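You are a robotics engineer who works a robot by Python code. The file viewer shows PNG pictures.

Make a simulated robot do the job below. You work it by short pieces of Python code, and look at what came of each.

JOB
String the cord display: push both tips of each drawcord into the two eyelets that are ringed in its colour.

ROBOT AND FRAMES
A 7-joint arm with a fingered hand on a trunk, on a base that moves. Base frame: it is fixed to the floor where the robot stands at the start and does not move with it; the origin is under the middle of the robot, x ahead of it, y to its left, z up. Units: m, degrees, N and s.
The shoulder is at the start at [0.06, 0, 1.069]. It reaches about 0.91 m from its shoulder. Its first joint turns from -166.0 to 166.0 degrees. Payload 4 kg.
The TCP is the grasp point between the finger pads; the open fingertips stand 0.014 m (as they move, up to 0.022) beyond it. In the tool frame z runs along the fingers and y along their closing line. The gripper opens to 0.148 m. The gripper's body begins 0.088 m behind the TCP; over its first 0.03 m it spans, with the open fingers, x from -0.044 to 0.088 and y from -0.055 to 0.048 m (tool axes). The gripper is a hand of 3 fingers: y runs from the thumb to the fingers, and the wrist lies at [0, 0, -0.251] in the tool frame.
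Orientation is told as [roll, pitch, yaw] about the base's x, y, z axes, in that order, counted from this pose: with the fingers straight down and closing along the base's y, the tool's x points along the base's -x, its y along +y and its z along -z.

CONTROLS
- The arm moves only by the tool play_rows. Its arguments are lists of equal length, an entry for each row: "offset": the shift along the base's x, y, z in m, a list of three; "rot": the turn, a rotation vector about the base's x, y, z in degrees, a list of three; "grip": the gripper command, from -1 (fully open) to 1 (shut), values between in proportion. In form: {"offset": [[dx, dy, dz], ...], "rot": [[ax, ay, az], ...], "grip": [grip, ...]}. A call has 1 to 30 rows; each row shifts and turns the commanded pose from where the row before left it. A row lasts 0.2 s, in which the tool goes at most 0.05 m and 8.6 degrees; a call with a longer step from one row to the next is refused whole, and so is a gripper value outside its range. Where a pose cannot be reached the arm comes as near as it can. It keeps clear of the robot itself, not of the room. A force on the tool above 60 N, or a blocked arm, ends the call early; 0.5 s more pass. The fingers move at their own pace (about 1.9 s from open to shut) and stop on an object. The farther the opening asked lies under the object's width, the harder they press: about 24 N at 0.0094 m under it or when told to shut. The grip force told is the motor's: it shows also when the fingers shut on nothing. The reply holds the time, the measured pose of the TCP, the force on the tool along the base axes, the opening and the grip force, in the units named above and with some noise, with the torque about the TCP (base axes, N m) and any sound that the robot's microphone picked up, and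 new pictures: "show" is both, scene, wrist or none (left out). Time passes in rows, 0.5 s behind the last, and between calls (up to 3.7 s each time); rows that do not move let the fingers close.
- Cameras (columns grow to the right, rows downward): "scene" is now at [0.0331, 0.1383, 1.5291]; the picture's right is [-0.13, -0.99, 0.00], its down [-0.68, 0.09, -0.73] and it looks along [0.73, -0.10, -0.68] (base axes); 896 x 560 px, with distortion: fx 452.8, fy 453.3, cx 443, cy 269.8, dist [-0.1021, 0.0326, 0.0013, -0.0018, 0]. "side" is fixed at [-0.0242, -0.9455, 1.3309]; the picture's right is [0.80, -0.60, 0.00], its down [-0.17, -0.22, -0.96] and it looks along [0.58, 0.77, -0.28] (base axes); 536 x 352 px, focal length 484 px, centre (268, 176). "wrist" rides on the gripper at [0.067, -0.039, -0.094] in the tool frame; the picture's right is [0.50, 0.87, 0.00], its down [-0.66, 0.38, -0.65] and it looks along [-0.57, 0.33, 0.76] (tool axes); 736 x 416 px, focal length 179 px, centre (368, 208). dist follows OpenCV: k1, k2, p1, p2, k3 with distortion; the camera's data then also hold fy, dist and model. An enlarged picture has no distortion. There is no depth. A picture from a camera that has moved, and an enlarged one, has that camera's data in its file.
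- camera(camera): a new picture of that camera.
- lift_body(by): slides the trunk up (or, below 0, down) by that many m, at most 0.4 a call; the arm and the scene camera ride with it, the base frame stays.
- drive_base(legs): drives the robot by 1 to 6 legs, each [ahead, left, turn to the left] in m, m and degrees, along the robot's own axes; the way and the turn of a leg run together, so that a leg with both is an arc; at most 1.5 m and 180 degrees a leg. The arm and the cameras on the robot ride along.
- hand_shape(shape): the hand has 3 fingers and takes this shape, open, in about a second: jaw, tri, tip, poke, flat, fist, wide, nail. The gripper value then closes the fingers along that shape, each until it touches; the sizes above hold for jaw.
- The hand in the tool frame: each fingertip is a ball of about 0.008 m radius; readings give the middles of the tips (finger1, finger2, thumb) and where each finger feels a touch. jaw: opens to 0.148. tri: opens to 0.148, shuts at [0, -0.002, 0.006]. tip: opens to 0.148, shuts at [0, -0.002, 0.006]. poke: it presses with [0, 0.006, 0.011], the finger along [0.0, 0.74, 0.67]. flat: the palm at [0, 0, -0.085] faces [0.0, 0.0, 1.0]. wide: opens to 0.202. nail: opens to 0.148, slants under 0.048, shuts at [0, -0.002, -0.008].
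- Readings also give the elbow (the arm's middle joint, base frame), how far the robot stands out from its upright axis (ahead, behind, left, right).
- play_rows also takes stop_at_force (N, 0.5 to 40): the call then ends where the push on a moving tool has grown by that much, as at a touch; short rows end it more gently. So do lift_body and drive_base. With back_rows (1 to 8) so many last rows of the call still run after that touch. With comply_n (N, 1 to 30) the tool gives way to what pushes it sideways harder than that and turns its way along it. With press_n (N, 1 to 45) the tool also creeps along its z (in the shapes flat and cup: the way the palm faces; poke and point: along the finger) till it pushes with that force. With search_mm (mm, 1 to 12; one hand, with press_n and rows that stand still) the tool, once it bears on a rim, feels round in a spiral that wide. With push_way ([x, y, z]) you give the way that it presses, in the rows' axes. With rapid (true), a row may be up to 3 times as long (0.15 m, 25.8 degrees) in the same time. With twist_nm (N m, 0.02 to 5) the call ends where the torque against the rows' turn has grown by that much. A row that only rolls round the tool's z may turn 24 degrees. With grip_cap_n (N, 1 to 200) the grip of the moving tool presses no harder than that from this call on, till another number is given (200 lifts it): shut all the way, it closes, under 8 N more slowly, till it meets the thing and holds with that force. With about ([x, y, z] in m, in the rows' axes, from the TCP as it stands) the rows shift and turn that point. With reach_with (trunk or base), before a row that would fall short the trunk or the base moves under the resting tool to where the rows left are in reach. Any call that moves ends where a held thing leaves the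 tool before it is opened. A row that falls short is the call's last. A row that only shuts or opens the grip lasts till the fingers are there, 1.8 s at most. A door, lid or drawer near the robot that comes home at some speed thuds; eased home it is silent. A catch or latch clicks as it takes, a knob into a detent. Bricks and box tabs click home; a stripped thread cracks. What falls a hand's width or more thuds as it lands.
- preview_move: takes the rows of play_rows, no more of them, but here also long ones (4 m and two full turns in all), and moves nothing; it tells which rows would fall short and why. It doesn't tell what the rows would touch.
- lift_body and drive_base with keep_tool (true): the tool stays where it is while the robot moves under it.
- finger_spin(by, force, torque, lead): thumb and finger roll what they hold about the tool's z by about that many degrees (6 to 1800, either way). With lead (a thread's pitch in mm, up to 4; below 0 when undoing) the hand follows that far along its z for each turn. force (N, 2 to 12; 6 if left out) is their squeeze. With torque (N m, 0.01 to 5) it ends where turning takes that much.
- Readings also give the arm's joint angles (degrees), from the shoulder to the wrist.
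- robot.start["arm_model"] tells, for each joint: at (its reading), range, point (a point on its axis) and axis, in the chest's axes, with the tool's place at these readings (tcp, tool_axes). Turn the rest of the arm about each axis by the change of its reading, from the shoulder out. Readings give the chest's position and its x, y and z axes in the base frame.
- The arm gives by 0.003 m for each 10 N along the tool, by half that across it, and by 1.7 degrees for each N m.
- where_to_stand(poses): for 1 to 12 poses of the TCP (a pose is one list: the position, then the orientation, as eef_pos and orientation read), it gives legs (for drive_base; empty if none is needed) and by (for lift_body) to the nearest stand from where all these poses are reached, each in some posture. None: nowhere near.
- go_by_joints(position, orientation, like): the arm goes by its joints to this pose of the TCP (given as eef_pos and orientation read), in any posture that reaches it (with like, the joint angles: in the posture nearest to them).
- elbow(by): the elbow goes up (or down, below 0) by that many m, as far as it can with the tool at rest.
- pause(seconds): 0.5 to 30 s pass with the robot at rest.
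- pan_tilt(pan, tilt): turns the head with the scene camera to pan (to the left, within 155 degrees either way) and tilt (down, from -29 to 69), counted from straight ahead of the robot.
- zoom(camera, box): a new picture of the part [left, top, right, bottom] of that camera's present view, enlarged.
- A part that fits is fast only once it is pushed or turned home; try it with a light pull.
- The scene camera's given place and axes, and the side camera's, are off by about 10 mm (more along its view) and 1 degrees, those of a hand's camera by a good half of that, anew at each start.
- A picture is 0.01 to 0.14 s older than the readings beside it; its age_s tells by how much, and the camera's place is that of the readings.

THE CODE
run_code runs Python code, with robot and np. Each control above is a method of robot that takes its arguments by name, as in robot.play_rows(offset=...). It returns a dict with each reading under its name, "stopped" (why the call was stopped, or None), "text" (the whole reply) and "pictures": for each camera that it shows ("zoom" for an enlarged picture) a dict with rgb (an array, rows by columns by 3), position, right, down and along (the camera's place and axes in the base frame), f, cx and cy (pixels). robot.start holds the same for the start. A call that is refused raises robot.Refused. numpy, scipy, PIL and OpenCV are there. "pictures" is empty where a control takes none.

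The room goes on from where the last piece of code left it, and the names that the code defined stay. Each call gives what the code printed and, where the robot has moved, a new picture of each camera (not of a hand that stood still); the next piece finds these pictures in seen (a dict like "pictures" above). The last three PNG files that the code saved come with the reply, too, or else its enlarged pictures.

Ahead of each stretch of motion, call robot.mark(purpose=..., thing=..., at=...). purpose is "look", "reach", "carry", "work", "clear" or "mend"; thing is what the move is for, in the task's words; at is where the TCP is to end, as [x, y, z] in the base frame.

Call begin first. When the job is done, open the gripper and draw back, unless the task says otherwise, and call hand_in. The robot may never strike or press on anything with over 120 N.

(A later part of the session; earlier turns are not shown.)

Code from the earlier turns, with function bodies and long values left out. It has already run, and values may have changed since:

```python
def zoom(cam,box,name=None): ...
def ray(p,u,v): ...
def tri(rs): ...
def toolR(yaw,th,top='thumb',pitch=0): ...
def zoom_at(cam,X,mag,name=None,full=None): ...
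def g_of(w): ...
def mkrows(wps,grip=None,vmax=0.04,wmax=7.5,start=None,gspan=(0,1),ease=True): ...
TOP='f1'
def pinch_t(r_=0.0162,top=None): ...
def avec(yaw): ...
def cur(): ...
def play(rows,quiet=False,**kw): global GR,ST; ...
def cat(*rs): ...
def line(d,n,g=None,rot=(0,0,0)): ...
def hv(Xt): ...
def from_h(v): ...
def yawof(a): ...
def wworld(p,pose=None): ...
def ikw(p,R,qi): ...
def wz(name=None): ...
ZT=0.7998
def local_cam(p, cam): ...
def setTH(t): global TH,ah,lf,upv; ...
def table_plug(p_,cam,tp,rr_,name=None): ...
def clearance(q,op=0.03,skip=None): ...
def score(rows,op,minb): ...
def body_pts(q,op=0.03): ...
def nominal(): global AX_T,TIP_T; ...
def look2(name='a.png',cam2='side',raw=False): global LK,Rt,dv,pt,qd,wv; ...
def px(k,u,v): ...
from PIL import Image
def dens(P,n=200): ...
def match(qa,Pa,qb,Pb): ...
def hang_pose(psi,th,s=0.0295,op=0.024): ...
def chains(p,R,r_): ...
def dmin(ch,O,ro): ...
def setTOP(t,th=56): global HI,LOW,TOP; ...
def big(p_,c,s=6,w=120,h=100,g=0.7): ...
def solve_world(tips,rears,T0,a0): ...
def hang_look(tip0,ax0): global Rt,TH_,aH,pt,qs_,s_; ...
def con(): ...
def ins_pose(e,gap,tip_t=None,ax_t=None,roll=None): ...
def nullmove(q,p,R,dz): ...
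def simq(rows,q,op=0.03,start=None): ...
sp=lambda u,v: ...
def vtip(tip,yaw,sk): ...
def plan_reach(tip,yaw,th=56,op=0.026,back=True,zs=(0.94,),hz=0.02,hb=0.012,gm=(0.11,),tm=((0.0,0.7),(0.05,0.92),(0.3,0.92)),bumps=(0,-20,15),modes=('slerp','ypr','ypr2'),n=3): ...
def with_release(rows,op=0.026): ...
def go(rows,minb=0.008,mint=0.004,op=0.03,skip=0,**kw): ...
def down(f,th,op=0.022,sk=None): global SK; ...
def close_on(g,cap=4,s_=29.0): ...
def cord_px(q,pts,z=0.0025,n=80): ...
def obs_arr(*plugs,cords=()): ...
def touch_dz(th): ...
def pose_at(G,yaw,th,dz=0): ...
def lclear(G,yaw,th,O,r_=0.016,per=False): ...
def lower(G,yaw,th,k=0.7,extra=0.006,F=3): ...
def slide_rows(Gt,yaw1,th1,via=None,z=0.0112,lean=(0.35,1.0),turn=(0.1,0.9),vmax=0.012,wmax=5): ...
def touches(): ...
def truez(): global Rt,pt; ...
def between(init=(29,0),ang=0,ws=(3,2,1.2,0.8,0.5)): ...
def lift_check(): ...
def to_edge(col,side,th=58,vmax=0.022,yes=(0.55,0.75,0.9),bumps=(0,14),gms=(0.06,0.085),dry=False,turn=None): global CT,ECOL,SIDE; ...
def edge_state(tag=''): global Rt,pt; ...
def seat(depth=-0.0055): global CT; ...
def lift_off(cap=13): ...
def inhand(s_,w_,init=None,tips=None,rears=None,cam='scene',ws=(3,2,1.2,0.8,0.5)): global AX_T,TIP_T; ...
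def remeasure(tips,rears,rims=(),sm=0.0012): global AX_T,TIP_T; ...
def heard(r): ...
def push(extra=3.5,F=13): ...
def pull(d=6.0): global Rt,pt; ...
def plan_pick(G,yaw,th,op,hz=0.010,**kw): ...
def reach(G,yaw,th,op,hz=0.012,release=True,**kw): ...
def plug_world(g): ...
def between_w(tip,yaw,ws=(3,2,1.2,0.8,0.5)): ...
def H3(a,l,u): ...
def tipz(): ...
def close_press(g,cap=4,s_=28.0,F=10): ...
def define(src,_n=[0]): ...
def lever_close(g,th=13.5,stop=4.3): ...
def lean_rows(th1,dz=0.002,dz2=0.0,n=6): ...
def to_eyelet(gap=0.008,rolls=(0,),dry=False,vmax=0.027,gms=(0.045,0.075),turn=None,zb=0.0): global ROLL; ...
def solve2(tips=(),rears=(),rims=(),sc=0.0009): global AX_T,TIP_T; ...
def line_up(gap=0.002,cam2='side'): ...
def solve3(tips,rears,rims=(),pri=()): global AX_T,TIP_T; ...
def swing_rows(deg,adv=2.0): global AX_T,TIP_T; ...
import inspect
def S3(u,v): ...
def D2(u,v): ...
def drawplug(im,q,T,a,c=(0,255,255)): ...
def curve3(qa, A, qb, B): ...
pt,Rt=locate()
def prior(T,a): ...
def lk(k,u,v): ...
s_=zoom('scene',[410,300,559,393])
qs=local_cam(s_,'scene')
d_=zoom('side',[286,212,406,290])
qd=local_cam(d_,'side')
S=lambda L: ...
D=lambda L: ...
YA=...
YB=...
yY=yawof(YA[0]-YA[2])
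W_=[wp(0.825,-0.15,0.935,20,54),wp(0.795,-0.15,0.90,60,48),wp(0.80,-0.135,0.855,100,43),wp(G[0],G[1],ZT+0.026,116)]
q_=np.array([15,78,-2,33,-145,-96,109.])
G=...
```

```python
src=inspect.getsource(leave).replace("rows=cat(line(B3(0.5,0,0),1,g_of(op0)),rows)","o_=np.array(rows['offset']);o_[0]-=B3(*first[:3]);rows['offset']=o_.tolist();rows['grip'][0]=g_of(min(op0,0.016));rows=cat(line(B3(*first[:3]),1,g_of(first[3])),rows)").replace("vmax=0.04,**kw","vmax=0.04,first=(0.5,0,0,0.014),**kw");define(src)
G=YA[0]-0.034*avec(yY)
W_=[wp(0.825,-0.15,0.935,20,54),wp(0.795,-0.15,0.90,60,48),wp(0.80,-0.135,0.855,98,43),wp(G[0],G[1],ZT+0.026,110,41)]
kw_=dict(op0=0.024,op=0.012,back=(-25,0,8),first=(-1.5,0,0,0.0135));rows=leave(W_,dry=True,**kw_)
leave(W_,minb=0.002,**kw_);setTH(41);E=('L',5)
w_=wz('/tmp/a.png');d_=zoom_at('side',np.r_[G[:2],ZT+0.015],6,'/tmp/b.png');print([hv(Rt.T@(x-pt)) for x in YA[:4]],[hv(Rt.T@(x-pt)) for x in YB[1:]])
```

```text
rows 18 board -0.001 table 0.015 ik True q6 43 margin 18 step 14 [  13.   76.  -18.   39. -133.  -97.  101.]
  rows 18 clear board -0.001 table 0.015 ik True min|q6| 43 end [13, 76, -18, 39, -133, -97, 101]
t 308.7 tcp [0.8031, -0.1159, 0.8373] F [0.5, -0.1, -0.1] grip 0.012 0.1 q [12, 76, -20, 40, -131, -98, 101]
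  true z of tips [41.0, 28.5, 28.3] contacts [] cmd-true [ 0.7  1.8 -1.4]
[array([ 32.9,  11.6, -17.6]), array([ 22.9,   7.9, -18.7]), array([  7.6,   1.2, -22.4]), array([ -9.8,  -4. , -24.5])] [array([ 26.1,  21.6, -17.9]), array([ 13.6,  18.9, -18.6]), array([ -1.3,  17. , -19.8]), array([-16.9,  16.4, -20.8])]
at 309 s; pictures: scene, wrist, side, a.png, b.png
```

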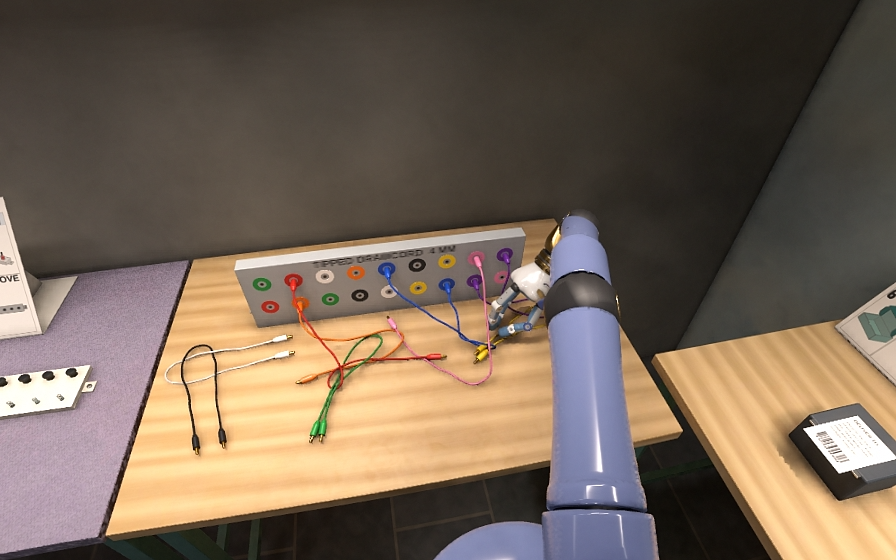

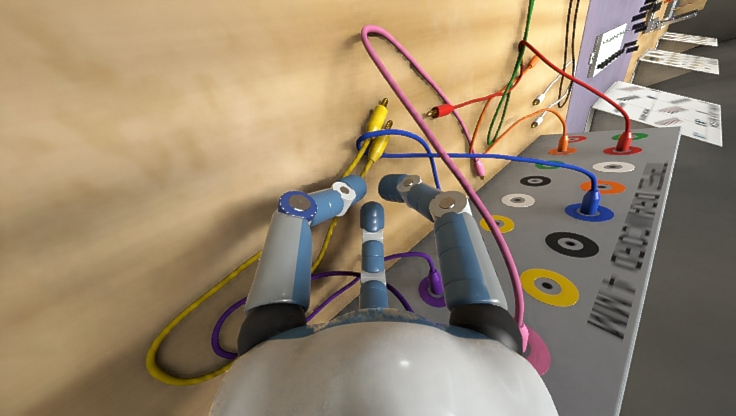

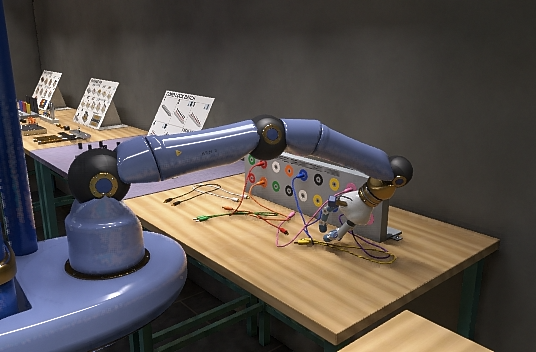

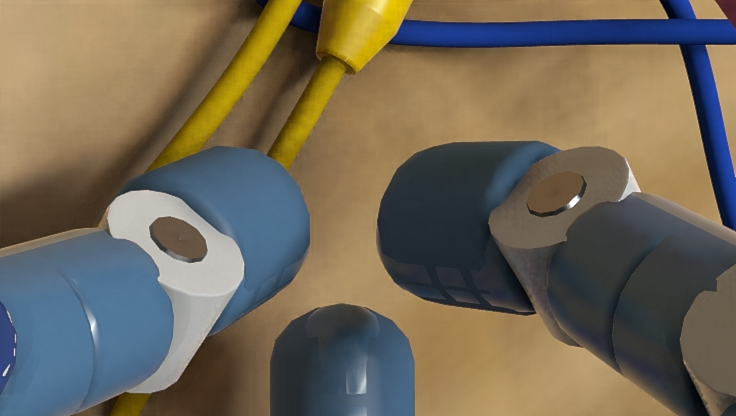

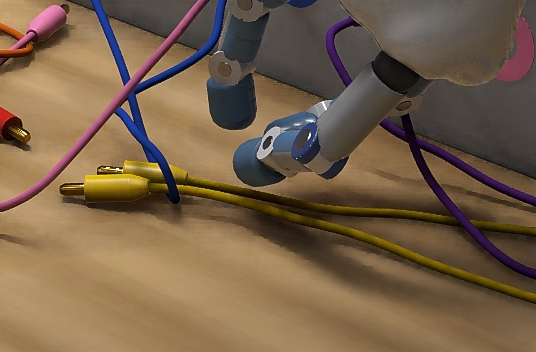

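```python
qw=wworld(w_,(pt,Rt));qd=local_cam(d_,'side');rear,e=tri([ray(qw,337,63),ray(qd,187,179)]);print(rear,YA[0],e,(rear[2]-ZT)*1000)
p,R=cur();z0=tipz();G0=p+R@pinch_t();Ga=G0+H3(-4,-5,-(z0-10.5));Gp=rear-0.0135*avec(yY)+(p-pt)*[1,1,0];Gp[2]=Ga[2]-0.0008
R2=toolR(120,41,TOP)
rows=cat(line(H3(-4,-5,-8),2,g_of(0.012)),line([0,0,-(z0-18.5)/1000],2,g_of(0.012)),mkrows([(Gp-R2@pinch_t(),R2)],start=(Ga-R@pinch_t(),R),vmax=0.008,wmax=4))
robot.mark(purpose='reach',thing='yellow drawcord, just behind its tip',at=(Gp-R2@pinch_t()).tolist())
go(rows,minb=0.004,mint=-0.005,op=0.012);con();truez();w_=wz('/tmp/a.png');d_=zoom_at('side',np.r_[Gp[:2],ZT+0.015],6,'/tmp/b.png')
```

```text
[ 0.7816 -0.0904  0.8097] [ 0.782  -0.0919  0.8096] [np.float64(0.00032789109538852837), np.float64(0.0003278910953884831)] 9.868002429419542
  rows 9 clear board 0.012 table -0.002 ik True min|q6| 98 end [10, 79, -20, 35, -134, -101, 96]
t 310.9 tcp [0.7895, -0.0967, 0.8191] F [0.4, -1.1, 3.6] grip 0.0124 0.1 q [10, 80, -21, 35, -134, -101, 96]
  centres [[16.9, 0.5, 13.6], [1.3, -11.7, 1.1], [0.1, 11.2, 2.0]] contacts [[2.6, 9.1, -9.4]]
  true z of tips [22.3, 9.8, 10.7] contacts [-0.6] cmd-true [ 0.2  2.6 -1.3]
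at 311 s; pictures: scene, wrist, side, a.png, b.png
```

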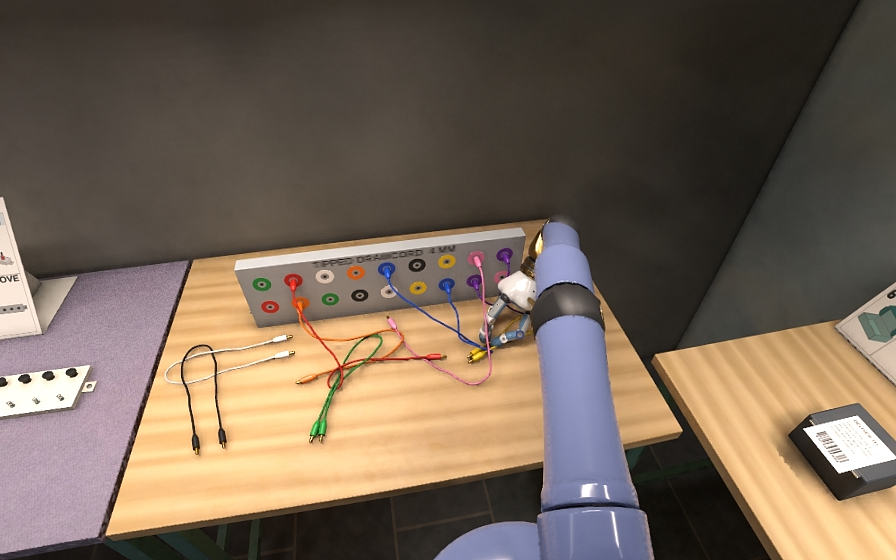

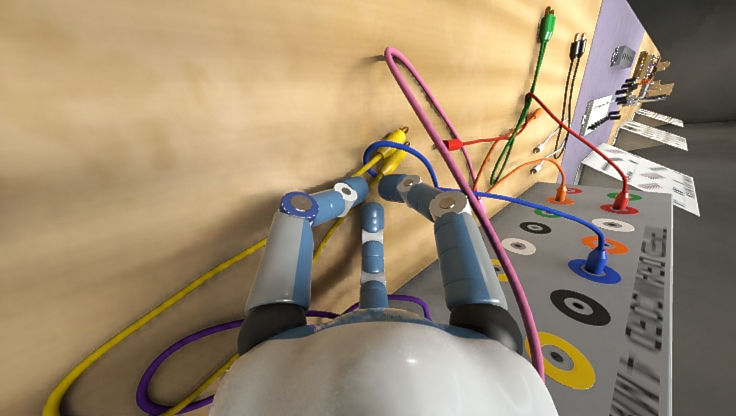

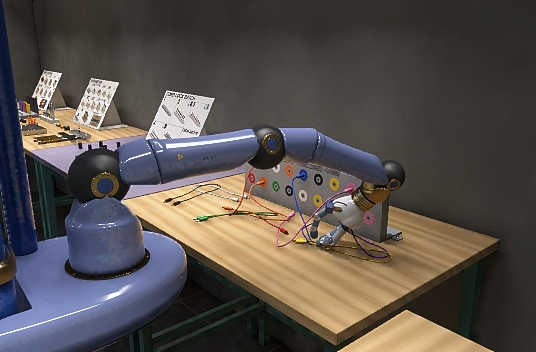

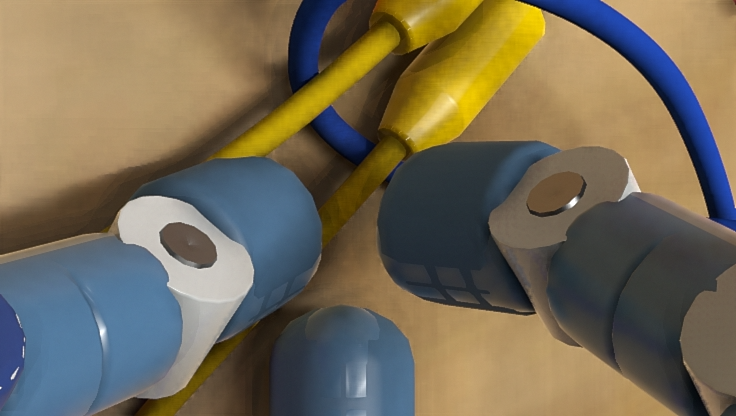

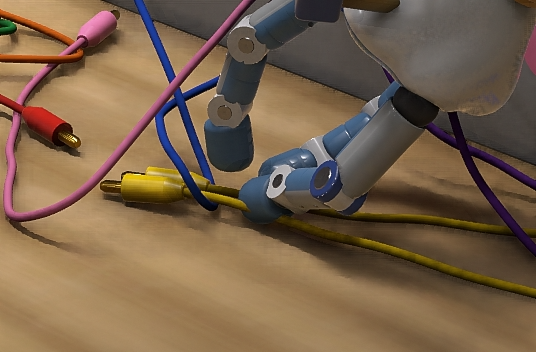

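```python
qw=wworld(w_,(pt,Rt));qd=local_cam(d_,'side');Image.fromarray(big(d_,(215,185),5,220,110)).save('/tmp/b.png')
rear,e=tri([ray(qw,393,143),ray(qd,208,186)]);print(rear,e,(rear[2]-ZT)*1000,hv(Rt.T@(rear-pt)))
rb,e=tri([ray(qw,390,32),ray(qd,183,193)]);print(rb,e,(rb[2]-ZT)*1000,hv(Rt.T@(rb-pt)))
c=curve3(qw,[(360,190),(328,232)],qd,[(208,186),(240,193),(300,208)]);print([hv(Rt.T@(x-pt)) for x in c])
c=curve3(qw,[(320,92),(270,125),(225,153)],qd,[(183,193),(215,198),(235,203),(247,210),(280,221)]);print([hv(Rt.T@(x-pt)) for x in c])
```

```text
origin 105 130 5
[ 0.7736 -0.0804  0.8076] [np.float64(0.0006021879907042415), np.float64(0.0006021879907043431)] 7.808619523985594 [26.7  4.8 -1. ]
[ 0.759  -0.0799  0.8081] [np.float64(0.00033864599390027116), np.float64(0.00033864599390009807)] 8.337778719861188 [34.5 17.2 -0.5]
   (360, 190) [ 0.7794 -0.0866  0.8065] h 6.7 e 0.0
   (328, 232) [ 0.7842 -0.0918  0.8053] h 5.5 e 0.0
[array([18.5,  2.9, -2.1]), array([11.5,  1.3, -3.3])]
   (320, 92) [ 0.7647 -0.0932  0.8093] h 9.5 e 0.0
   (270, 125) [ 0.7673 -0.1013  0.8095] h 9.7 e 0.0
   (225, 153) [ 0.7698 -0.1074  0.8079] h 8.1 e 0.0
[array([20.1, 18.9,  0.6]), array([11.8, 20.7,  0.9]), array([ 5.3, 21.6, -0.7])]
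at 311 s; pictures: b.png
```

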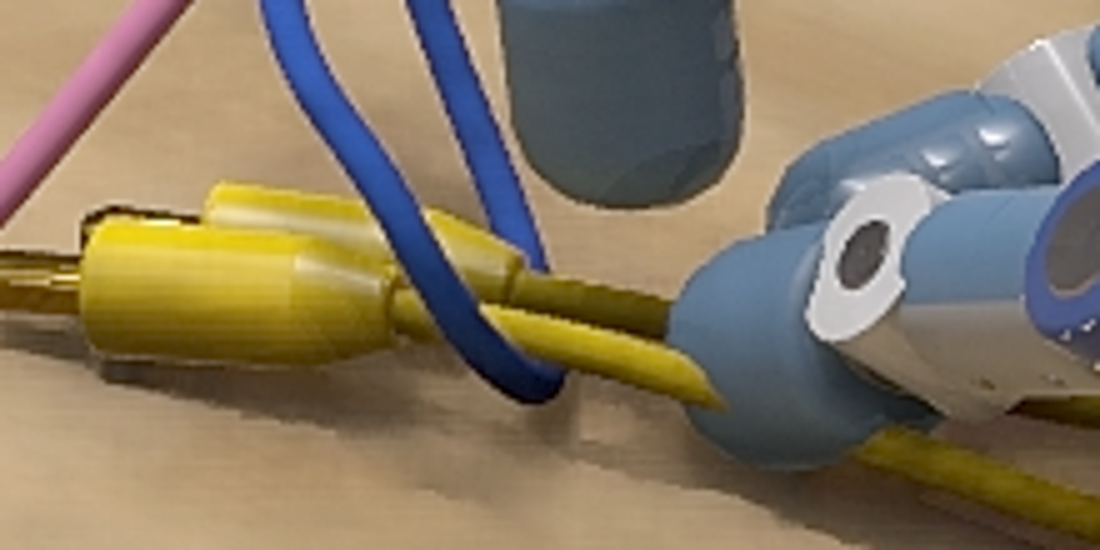

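```python
robot.mark(purpose='mend',thing='yellow drawcord, just behind its front tip',at=(cur()[0]+H3(3,20,10)).tolist())
p,R=cur();G0=p+R@pinch_t();R2=toolR(119,41,TOP)
rows=mkrows([(G0+H3(-3,-1,9)-R@pinch_t(),R),(G0+H3(-2,9,15)-R@pinch_t(),R),(G0+H3(2,18,14)-R2@pinch_t(),R2)],vmax=0.012);rows['grip']=[g_of(0.012)]*len(rows['grip'])
go(rows,mint=-0.005,op=0.012);truez();w_=wz('/tmp/a.png');d_=zoom_at('side',pt+Rt@pinch_t()+H3(15,0,-10),6);Image.fromarray(big(d_,(268,176),4,300,150)).save('/tmp/b.png')
```

```text
rows 4 clear board 0.010 table 0.003 ik True min|q6| 98 end [9, 73, -21, 47, -134, -98, 91]
t 312.1 tcp [0.7738, -0.1041, 0.8327] F [0.9, -0.4, 0.6] grip 0.0129 0.1 q [9, 73, -22, 47, -134, -98, 91]
  true z of tips [36.7, 24.2, 23.7] contacts [] cmd-true [-1.   1.6 -1.6]
origin 118 101 4
at 312 s; pictures: scene, wrist, side, a.png, b.png
```

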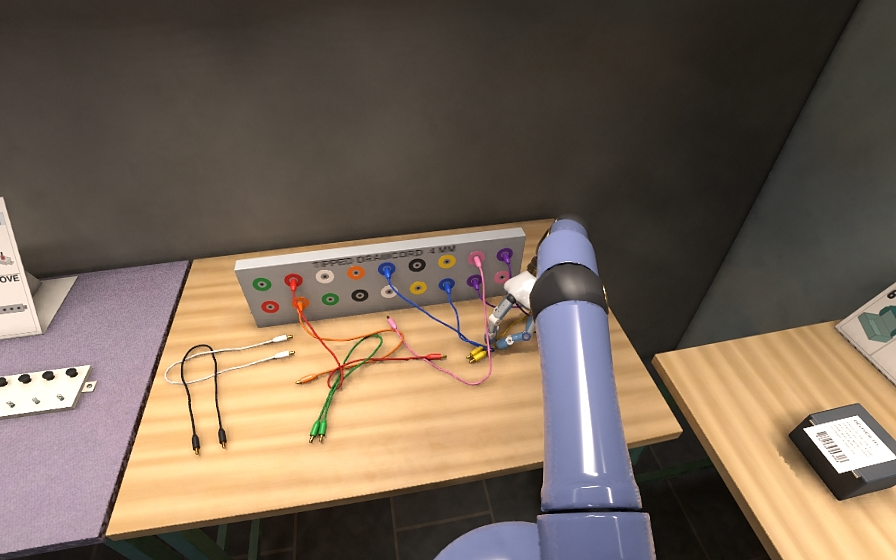

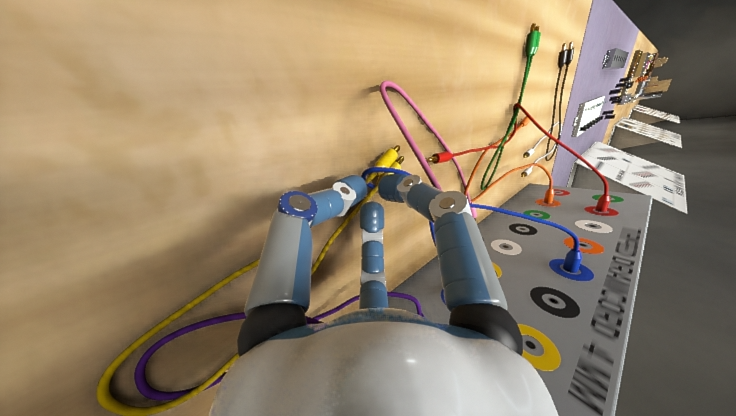

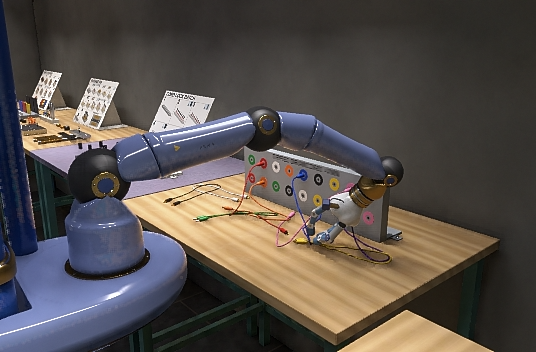

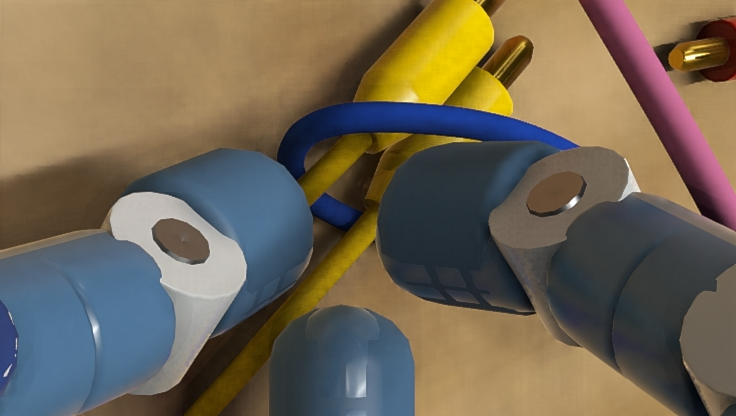

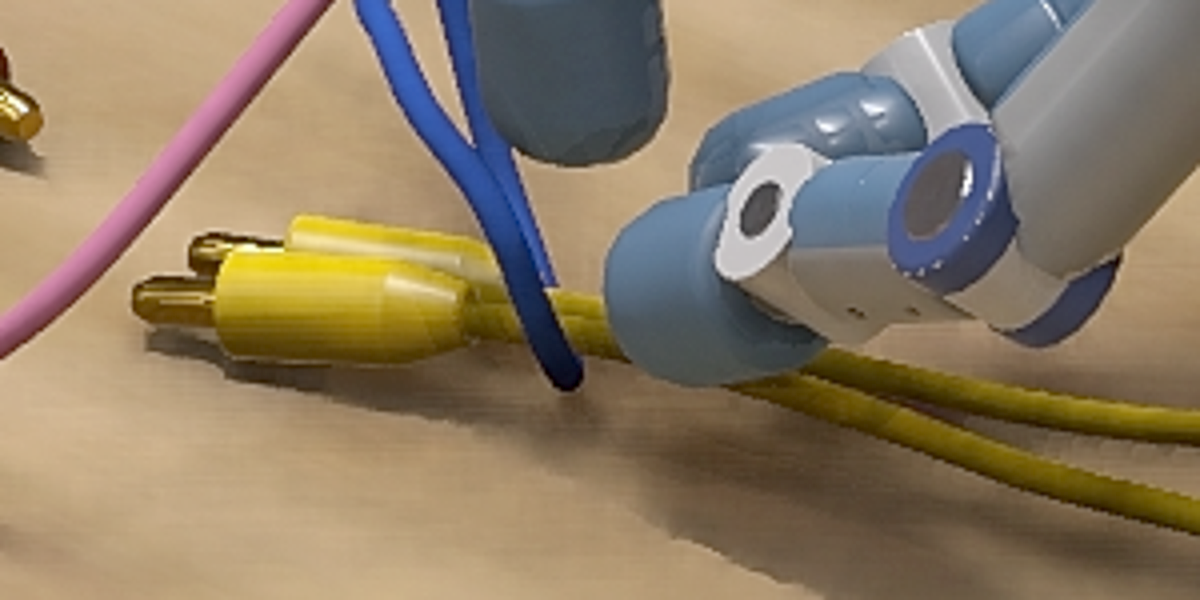

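```python
qw=wworld(w_,(pt,Rt));qd=local_cam(d_,'side');D=lambda L:[(118+u/4,101+v/4) for u,v in L]
hh=lambda X:(hv(Rt.T@(X-pt)).tolist(),round((X[2]-ZT)*1000,1))
rb,e=tri([ray(qw,368,135),ray(qd,*D([(466,313)])[0])]);print('b rear',hh(rb),e)
tb,e=tri([ray(qw,465,8),ray(qd,*D([(218,302)])[0])]);print('b front',hh(tb),e)
c=curve3(qw,[(335,165),(308,190)],qd,D([(466,313),(520,325),(600,340),(730,382),(850,418)]));print([hh(x) for x in c])
c=curve3(qw,[(360,236),(320,283),(260,345),(205,405)],qd,D([(540,300),(600,310),(820,367),(950,395),(1100,418)]));print([hh(x) for x in c])
c=curve3(qw,[(292,160),(330,120),(400,115),(480,125)],qd,D([(568,378),(545,340),(515,260),(480,185),(430,115),(385,30)]));print([hh(x) for x in c])
w2=zoom('wrist',[215,190,338,260],'/tmp/a.png');q2=wworld(w2,(pt,Rt))
```

```text
b rear ([30.3, 1.5, -13.5], np.float64(9.7)) [np.float64(0.0003103842981860975), np.float64(0.0003103842981861331)]
b front ([58.7, 2.6, -17.0], np.float64(6.3)) [np.float64(0.00043083883751457425), np.float64(0.00043083883751452075)]
   (335, 165) [ 0.7629 -0.0886  0.8095] h 9.7 e 0.0
   (308, 190) [ 0.7653 -0.0939  0.8096] h 9.8 e 0.0
[([22.7, 2.1, -13.4], np.float64(9.7)), ([16.9, 2.6, -13.3], np.float64(9.8))]
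   (360, 236) [ 0.7756 -0.0834  0.8066] h 6.8 e 0.0
   (320, 283) [ 0.7815 -0.0911  0.8052] h 5.4 e 0.0
   (260, 345) [ 0.7885 -0.1025  0.8037] h 3.9 e 0.0
   (205, 405) [ 0.7952 -0.113   0.8026] h 2.8 e 0.0
[([20.9, -11.5, -16.4], np.float64(6.8)), ([11.4, -12.9, -17.7], np.float64(5.4)), ([-2.0, -13.5, -19.2], np.float64(3.9)), ([-14.4, -14.2, -20.2], np.float64(2.8))]
   (292, 160) [ 0.7608 -0.0951  0.8083] h 8.5 e 0.0
   (330, 120) [ 0.7538 -0.0963  0.8209] h 21.1 e 0.0
   (400, 115) [ 0.7539 -0.0901  0.8281] h 28.3 e 0.0
   (480, 125) [ 0.7573 -0.0791  0.8309] h 31.1 e 0.0
[([18.0, 7.1, -14.6], np.float64(8.5)), ([20.5, 13.8, -2.0], np.float64(21.1)), ([25.8, 10.7, 5.1], np.float64(28.3)), ([33.8, 2.4, 7.9], np.float64(31.1))]
at 312 s; pictures: a.png
```

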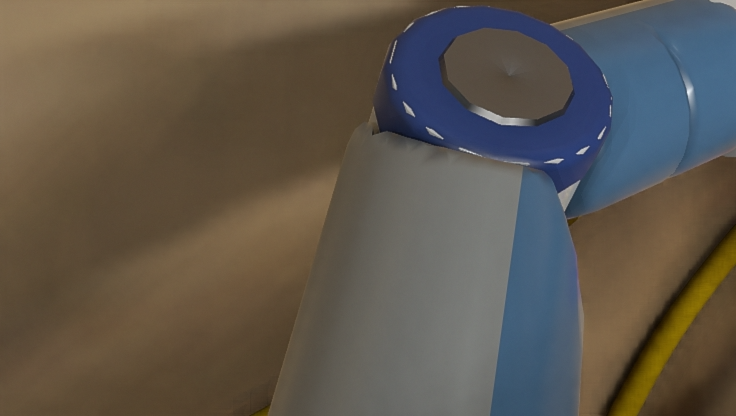

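```python
z0=tipz();robot.mark(purpose='reach',thing='yellow drawcord, just behind its tip',at=(cur()[0]+H3(14,3,-15)).tolist())
rows=cat(line(H3(4,4,-6),1,g_of(0.0115)),line(H3(1,0.3,-(z0-17)),2,g_of(0.0115)),line(H3(9,-1,-0.3),2,g_of(0.0115)),line(H3(0,0,-1.7),1,g_of(0.006)),line(H3(0,0,-0.5),1,1.0),line([0,0,0],1,1.0))
play(rows,grip_cap_n=10);con();truez();w_=wz('/tmp/a.png');d_=zoom_at('side',pt+Rt@pinch_t()+H3(15,0,0),6);Image.fromarray(big(d_,(268,176),4,300,150)).save('/tmp/b.png')
```

```text
t 314.4 tcp [0.7639, -0.0933, 0.8159] F [0.6, -1.2, 1.0] grip 0.0084 4.6 q [7, 72, -22, 53, -134, -94, 89]
  centres [[9.4, 0.7, 11.4], [2.0, -7.1, 3.5], [1.3, 7.7, 3.7]] contacts []
  true z of tips [18.0, 10.0, 10.2] contacts [] cmd-true [-0.6  0.4 -0.5]
origin 118 101 4
at 315 s; pictures: scene, wrist, side, a.png, b.png
```

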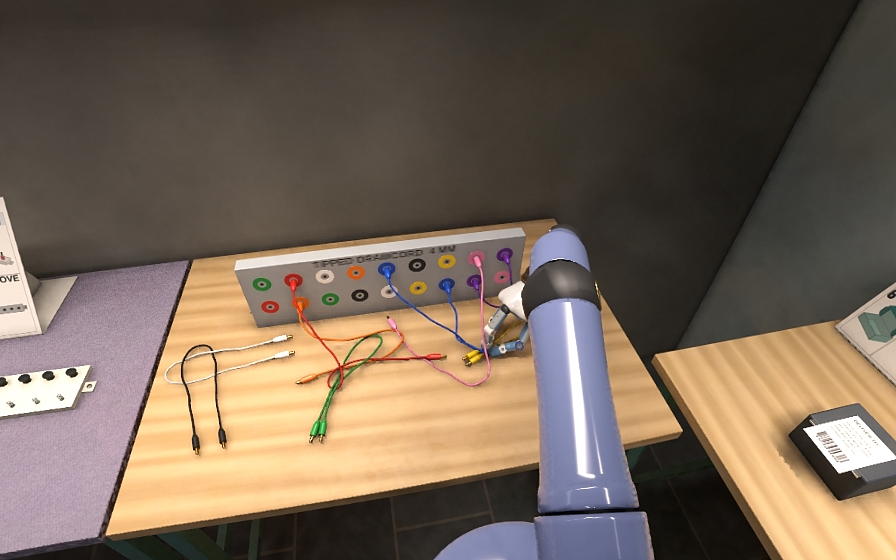

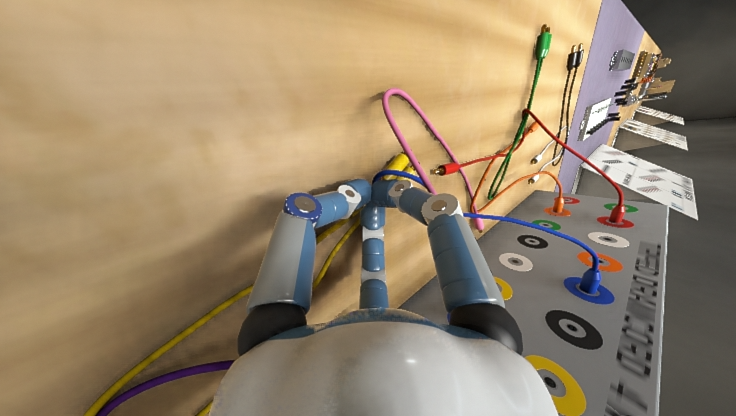

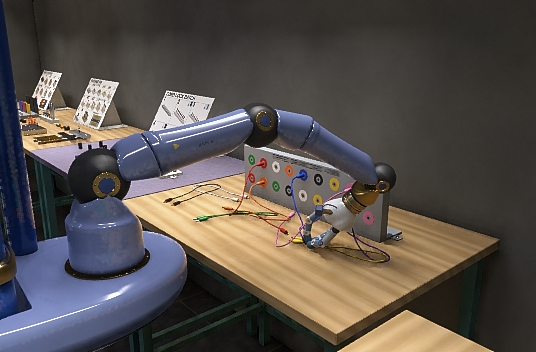

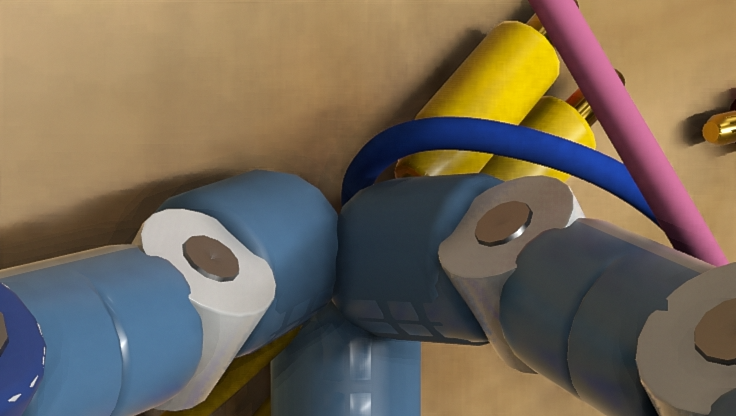

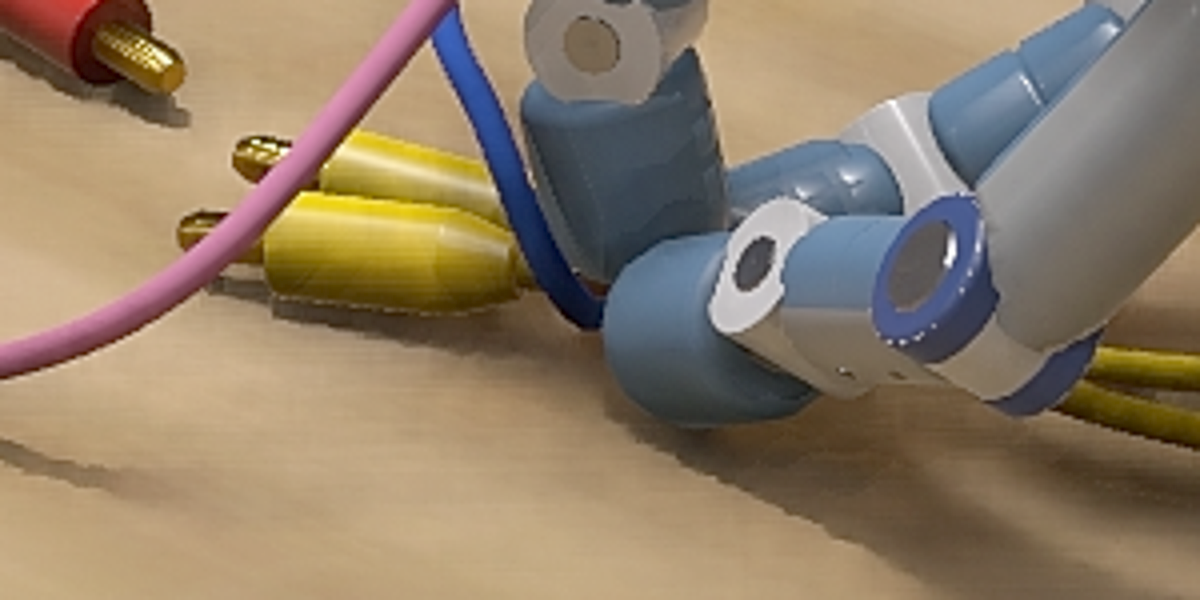

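```python
p,R=cur();G0=p+R@pinch_t();print(G0)
W_=[wp(G0[0]+0.003,G0[1]-0.012,G0[2]+0.005,117,41),wp(0.765,-0.135,G0[2]+0.011,108,41),wp(0.758,-0.168,G0[2]+0.022,98,41)]
robot.mark(purpose='carry',thing='yellow drawcord tip, out of the blue loop',at=W_[-1][0].tolist())
go(mkrows(W_,vmax=0.014),mint=-0.005,op=0.006,grip_cap_n=10);con();truez();w_=zoom('wrist',[325,135,448,205],'/tmp/a.png');d_=zoom_at('side',pt+Rt@pinch_t()+H3(30,0,0),5,'/tmp/b.png')
```

```text
[ 0.7652 -0.0952  0.8059]
  rows 7 clear board 0.038 table 0.000 ik True min|q6| 88 end [14, 65, -24, 66, -127, -88, 93]
t 316.4 tcp [0.7577, -0.1657, 0.8387] F [-0.2, 0.0, -0.7] grip 0.0052 7.7 q [14, 64, -24, 66, -128, -88, 93]
  centres [[6.7, 0.5, 9.9], [2.6, -6.8, 4.1], [1.6, 8.7, 2.9]] contacts []
  pose fix [ 0.3 -0.4  1.6 -3.   2.6  2.2] max res 6.2
  true z of tips [40.4, 34.6, 33.4] contacts [] cmd-true [-0.1  0.6 -2.4]
at 317 s; pictures: scene, wrist, side, a.png, b.png
```

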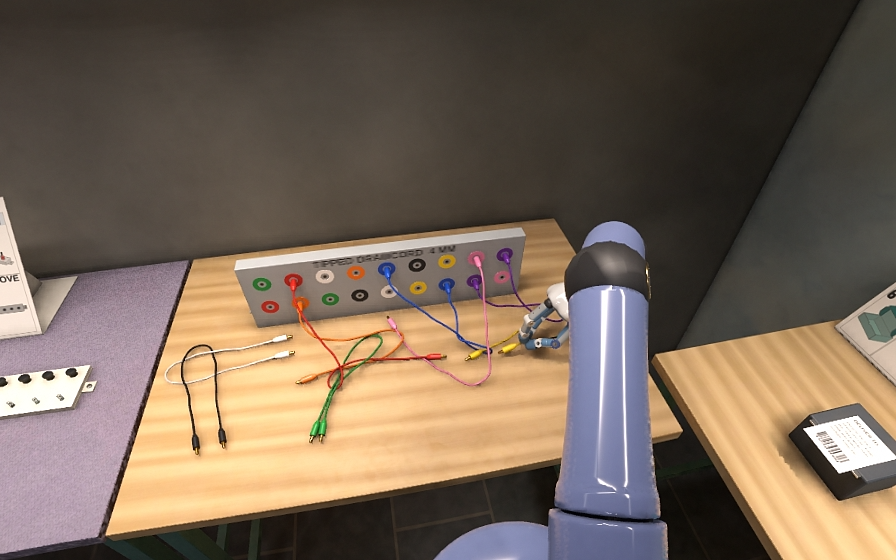

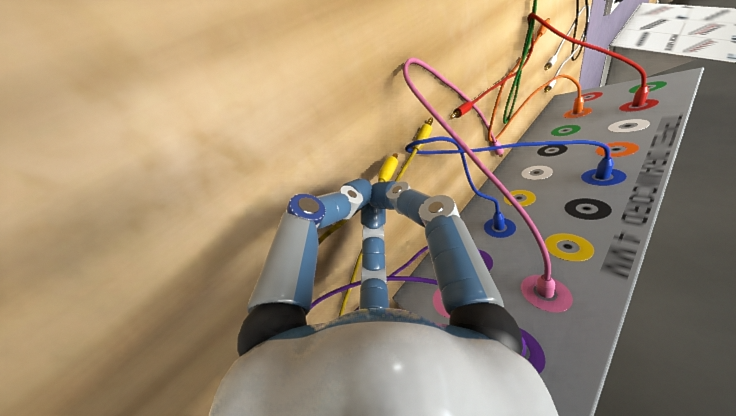

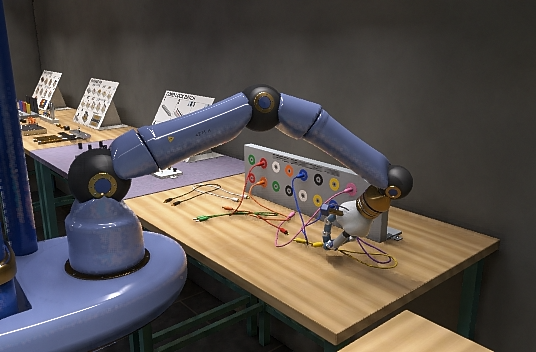

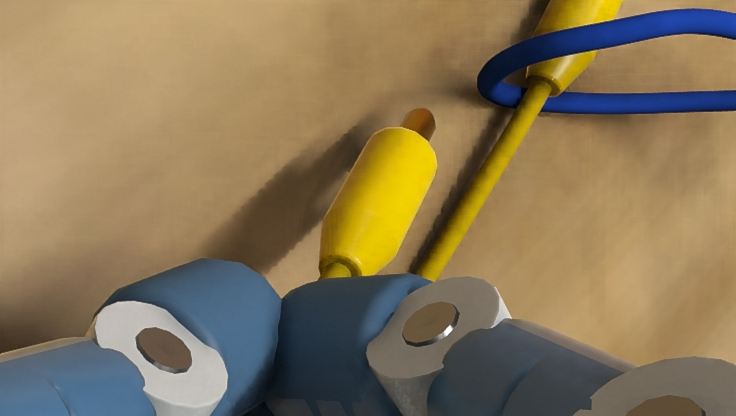

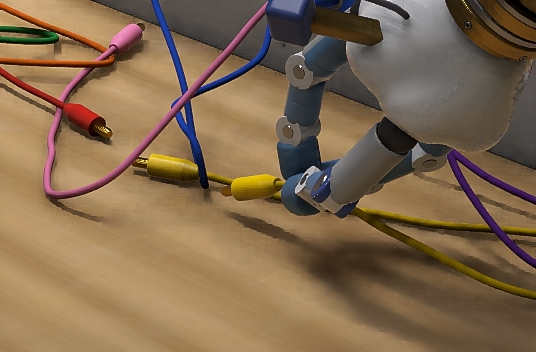

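```python
E=('U',6)
LK=[(local_cam(d_,'side'),np.array([0,0,1.])),(wworld(w_,(pt,Rt)),np.array([0,0,1.]))]
T0,a0=solve_world([(LK[0][0],(220,190)),(LK[1][0],(424,113))],[(LK[0][0],(276,183)),(LK[1][0],(340,266))],pt+Rt@(pinch_t()+from_h([55,5,-20])/1000),Rt@from_h([0.9,0,-0.4]))
TIP_T,AX_T=Rt.T@(T0-pt),Rt.T@a0;refit(ws=(1.5,1,0.7,0.5),sm=0.02)
```

```text
tip [0.1644 0.198  0.8117] axis [-0.0452 -0.917  -0.3963] grip pt [0.1631 0.225  0.8234] res [ 0.   2.   0.3  0.5 -1.7  0.6  0.4  0.5 -0.6]
  hole-tip [162.8 -73.8 113.8] axis [-0.0448 -0.9093 -0.4137] in hand [ 61.8  -3.7 -20. ] [26.  -2.4 -3.7] 219 148
at 317 s; pictures: a.png
```

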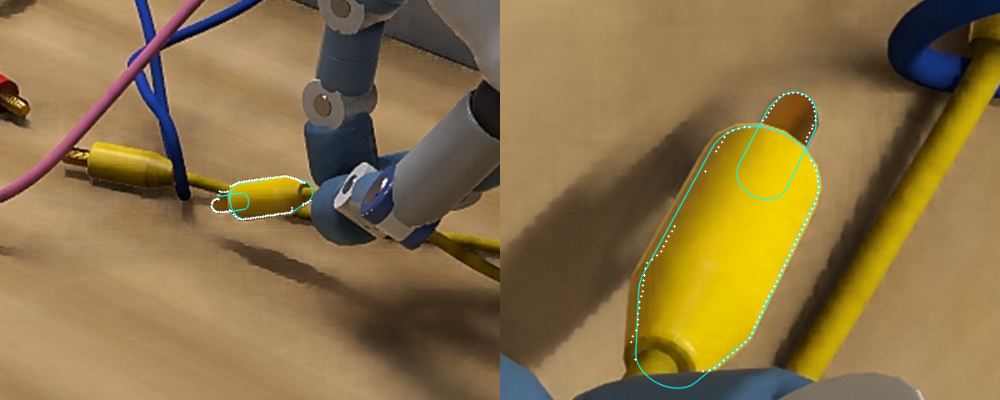

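```python
W_=[wp(0.745,-0.181,ZT+0.022,99,41),wp(0.735,-0.19,ZT+0.0085,100,41)]
robot.mark(purpose='carry',thing='yellow drawcord tip, onto open table',at=W_[-1][0].tolist())
go(mkrows(W_,vmax=0.012),mint=-0.005,op=0.006);truez()
w_=zoom('wrist',[325,135,448,205],'/tmp/a.png');s_=zoom_at('scene',pt+Rt@pinch_t()+H3(40,0,0),6,'/tmp/b.png')
```

```text
rows 5 clear board 0.101 table 0.000 ik True min|q6| 88 end [16, 66, -24, 67, -129, -88, 88]
t 318.4 tcp [0.7351, -0.1881, 0.8187] F [-0.2, -0.1, 0.0] grip 0.0033 10.0 q [16, 66, -24, 67, -129, -88, 88]
  true z of tips [19.7, 13.0, 12.3] contacts [] cmd-true [-0.7  0.7 -0.2]
at 319 s; pictures: scene, wrist, side, a.png, b.png
```

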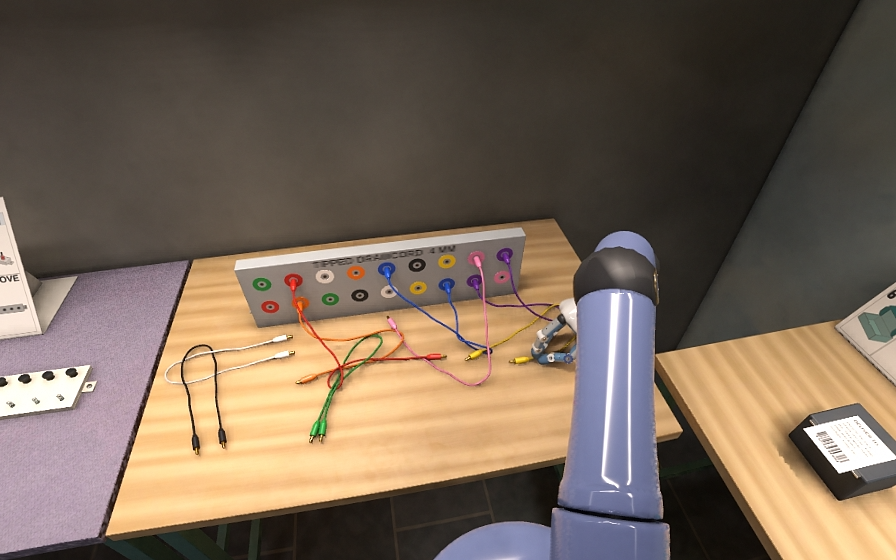

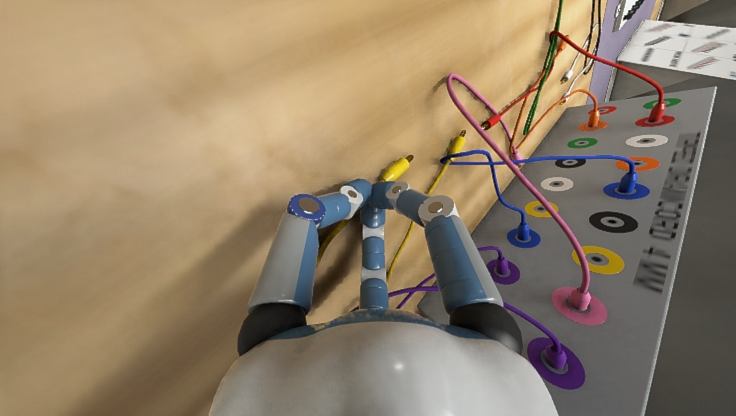

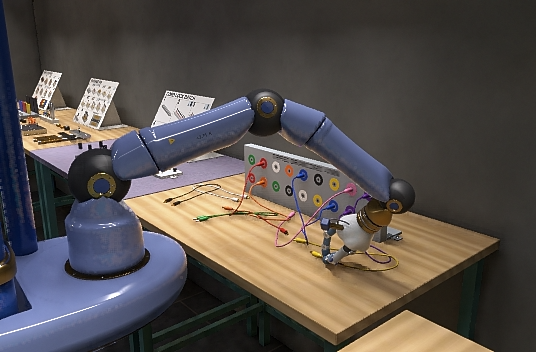

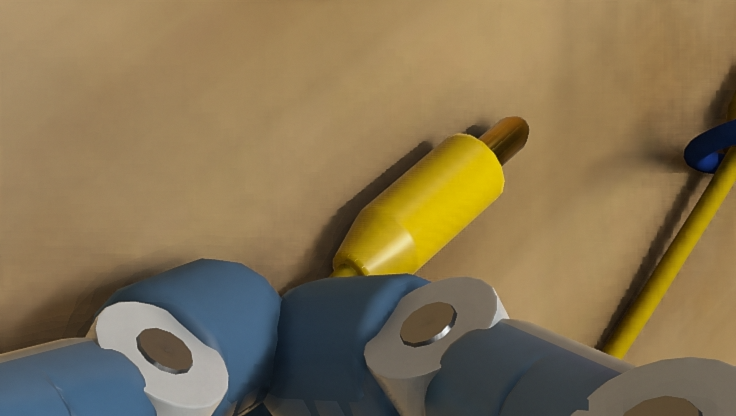

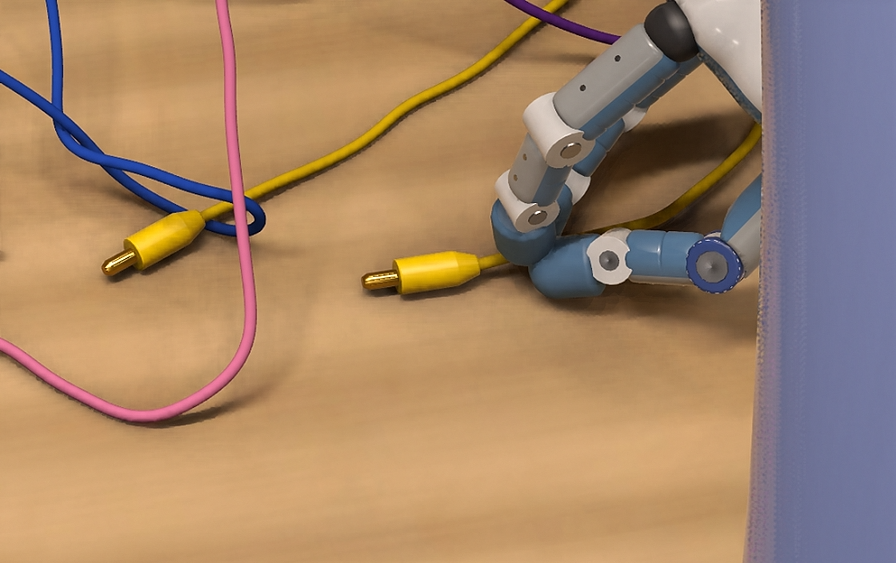

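```python
tipY,yY=table_plug(s_,'scene',(363,283),(479,265));upright(tipY,yY+3,up=0.009)
define('''
def fit_below(tip,yaw,ws=(3,2,1.2,0.8,0.5),gamma=0.7,cam=None):
    w_=wz();w_['rgb']=(255*(w_['rgb']/255)**gamma).astype('uint8');h_=hv(Rt.T@(np.r_[tip[:2],ZT+0.0056]-pt));z=ZT+0.0056-(pt+Rt@pinch_t())[2];s=np.radians(yaw-ypr(Rt)[0])
    g=fit_hand(w_,z,init=(h_[0],h_[1],z*1000),ax=(np.cos(s),np.sin(s),0),ws=ws);im=w_['rgb'].copy();drawplug(im,g['q'],g['T'],g['a']);Image.fromarray(im).save('/tmp/a.png');globals()['w_']=w_;return g
''')
s_=zoom_at('scene',tipY,6,'/tmp/b.png');g=fit_below(tipY,yY)
```

```text
yellow [ 0.7322 -0.1256  0.8051] yaw 93.6 (click 93.4, len 40.9) 143 124
  rows 6 clear board 0.100 table 0.004 ik True min|q6| 59 end [-7, 51, -34, 92, -134, -59, 97]
t 320.2 tcp [0.734, -0.1467, 0.8294] F [0.4, 0.5, 0.2] grip 0.0189 0.1 q [-7, 50, -33, 92, -135, -59, 98]
  true z of tips [28.5, 22.3, 21.1] contacts [] cmd-true [-0.  -0.3 -1.2]
Traceback (most recent call last):
  File "code270", line 7, in <module>
    s_=zoom_at('scene',tipY,6,'/tmp/b.png');g=fit_below(tipY,yY)
                                              ~~~~~~~~~^^^^^^^^^
  File "code32", line 8, in fit_hand
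    f=fit_plug([q],pinch_t()+from_h(init)/1000,from_h(ax),prior=prior,**kw);f['q']=q
  File "code27", line 54, in fit_plug
    s=least_squares(res,np.zeros(11 if fitdim else 5),diff_step=None,jac='3-point',x_scale=1.0,max_nfev=12);o=res(s.x,True);T,a,D=un(s.x)
  File "code27", line 50, in res
    o=np.concatenate(o)
ValueError: need at least one array to concatenate
at 320 s; pictures: scene, wrist, side, b.png
```

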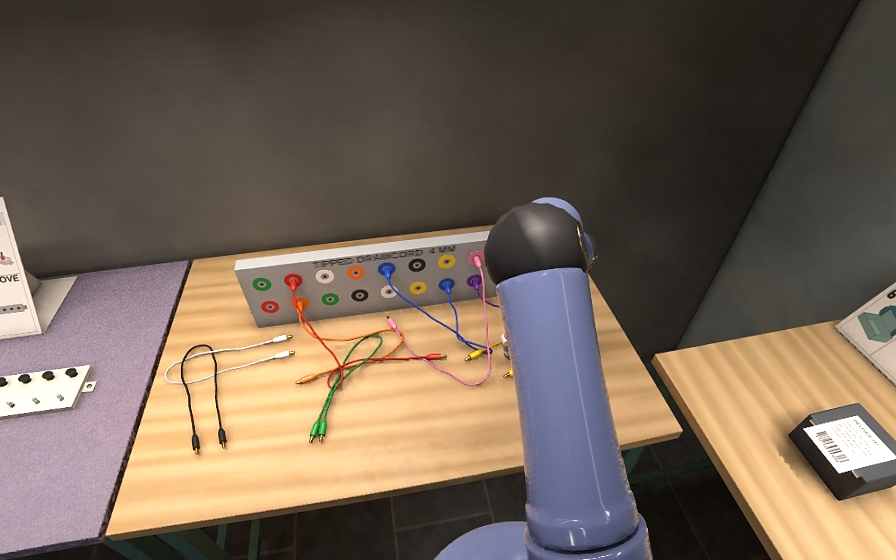

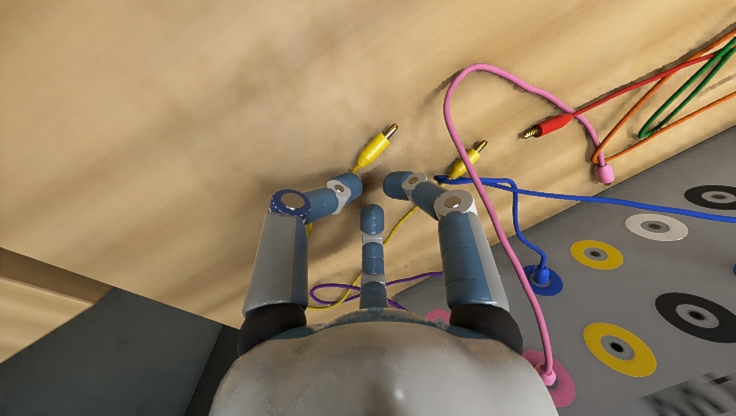

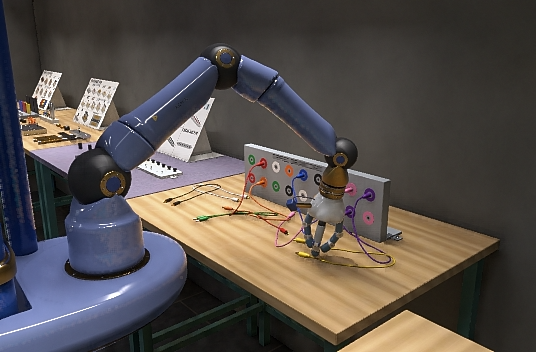

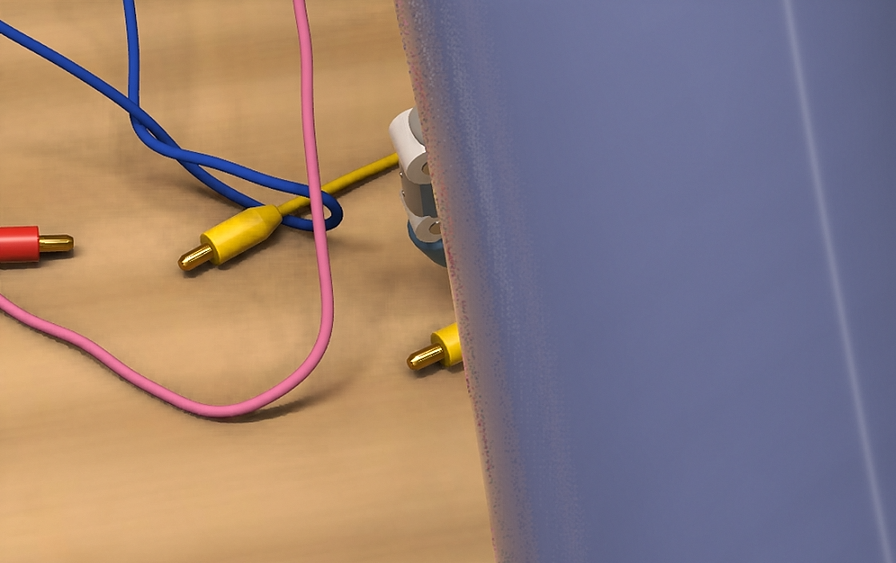

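```python
define('''
def wrist_plug(tp,rr,name='/tmp/b.png'):
    # clicks in the full wrist picture
    c=(np.array(tp)+rr)/2;z=zoom('wrist',[round(c[0]-61),round(c[1]-35),round(c[0]+62),round(c[1]+35)]);full=robot.camera(camera='wrist')['pictures']['wrist'];qf=wworld(full,(pt,Rt))
    A,B=onz(qf,*tp,ZT+0.0056),onz(qf,*rr,ZT+0.0056);y=yawof(A-B);q=wworld(z,(pt,Rt))
    f=fit_plug([q],(A+B)/2+0.0197*avec(y),avec(y),prior=ontable,ws=(2.5,1.5,1,0.7,0.5));overlay(q,f,name);print(' ',f['T'],'yaw %.1f (click %.1f, len %.1f)'%(yawof(f['a']),y,np.linalg.norm(A-B)*1000),f['n'],f['inl']);return f['T'],yawof(f['a'])
''')
tipY,yY=wrist_plug((396,126),(360,164));print(hv(Rt.T@(tipY-pt)))
```

```text
[ 0.6999 -0.1071  0.8053] yaw 110.4 (click 109.5, len 38.5) 149 137
[ 51.3  29.5 -17. ]
at 320 s; pictures: b.png
```

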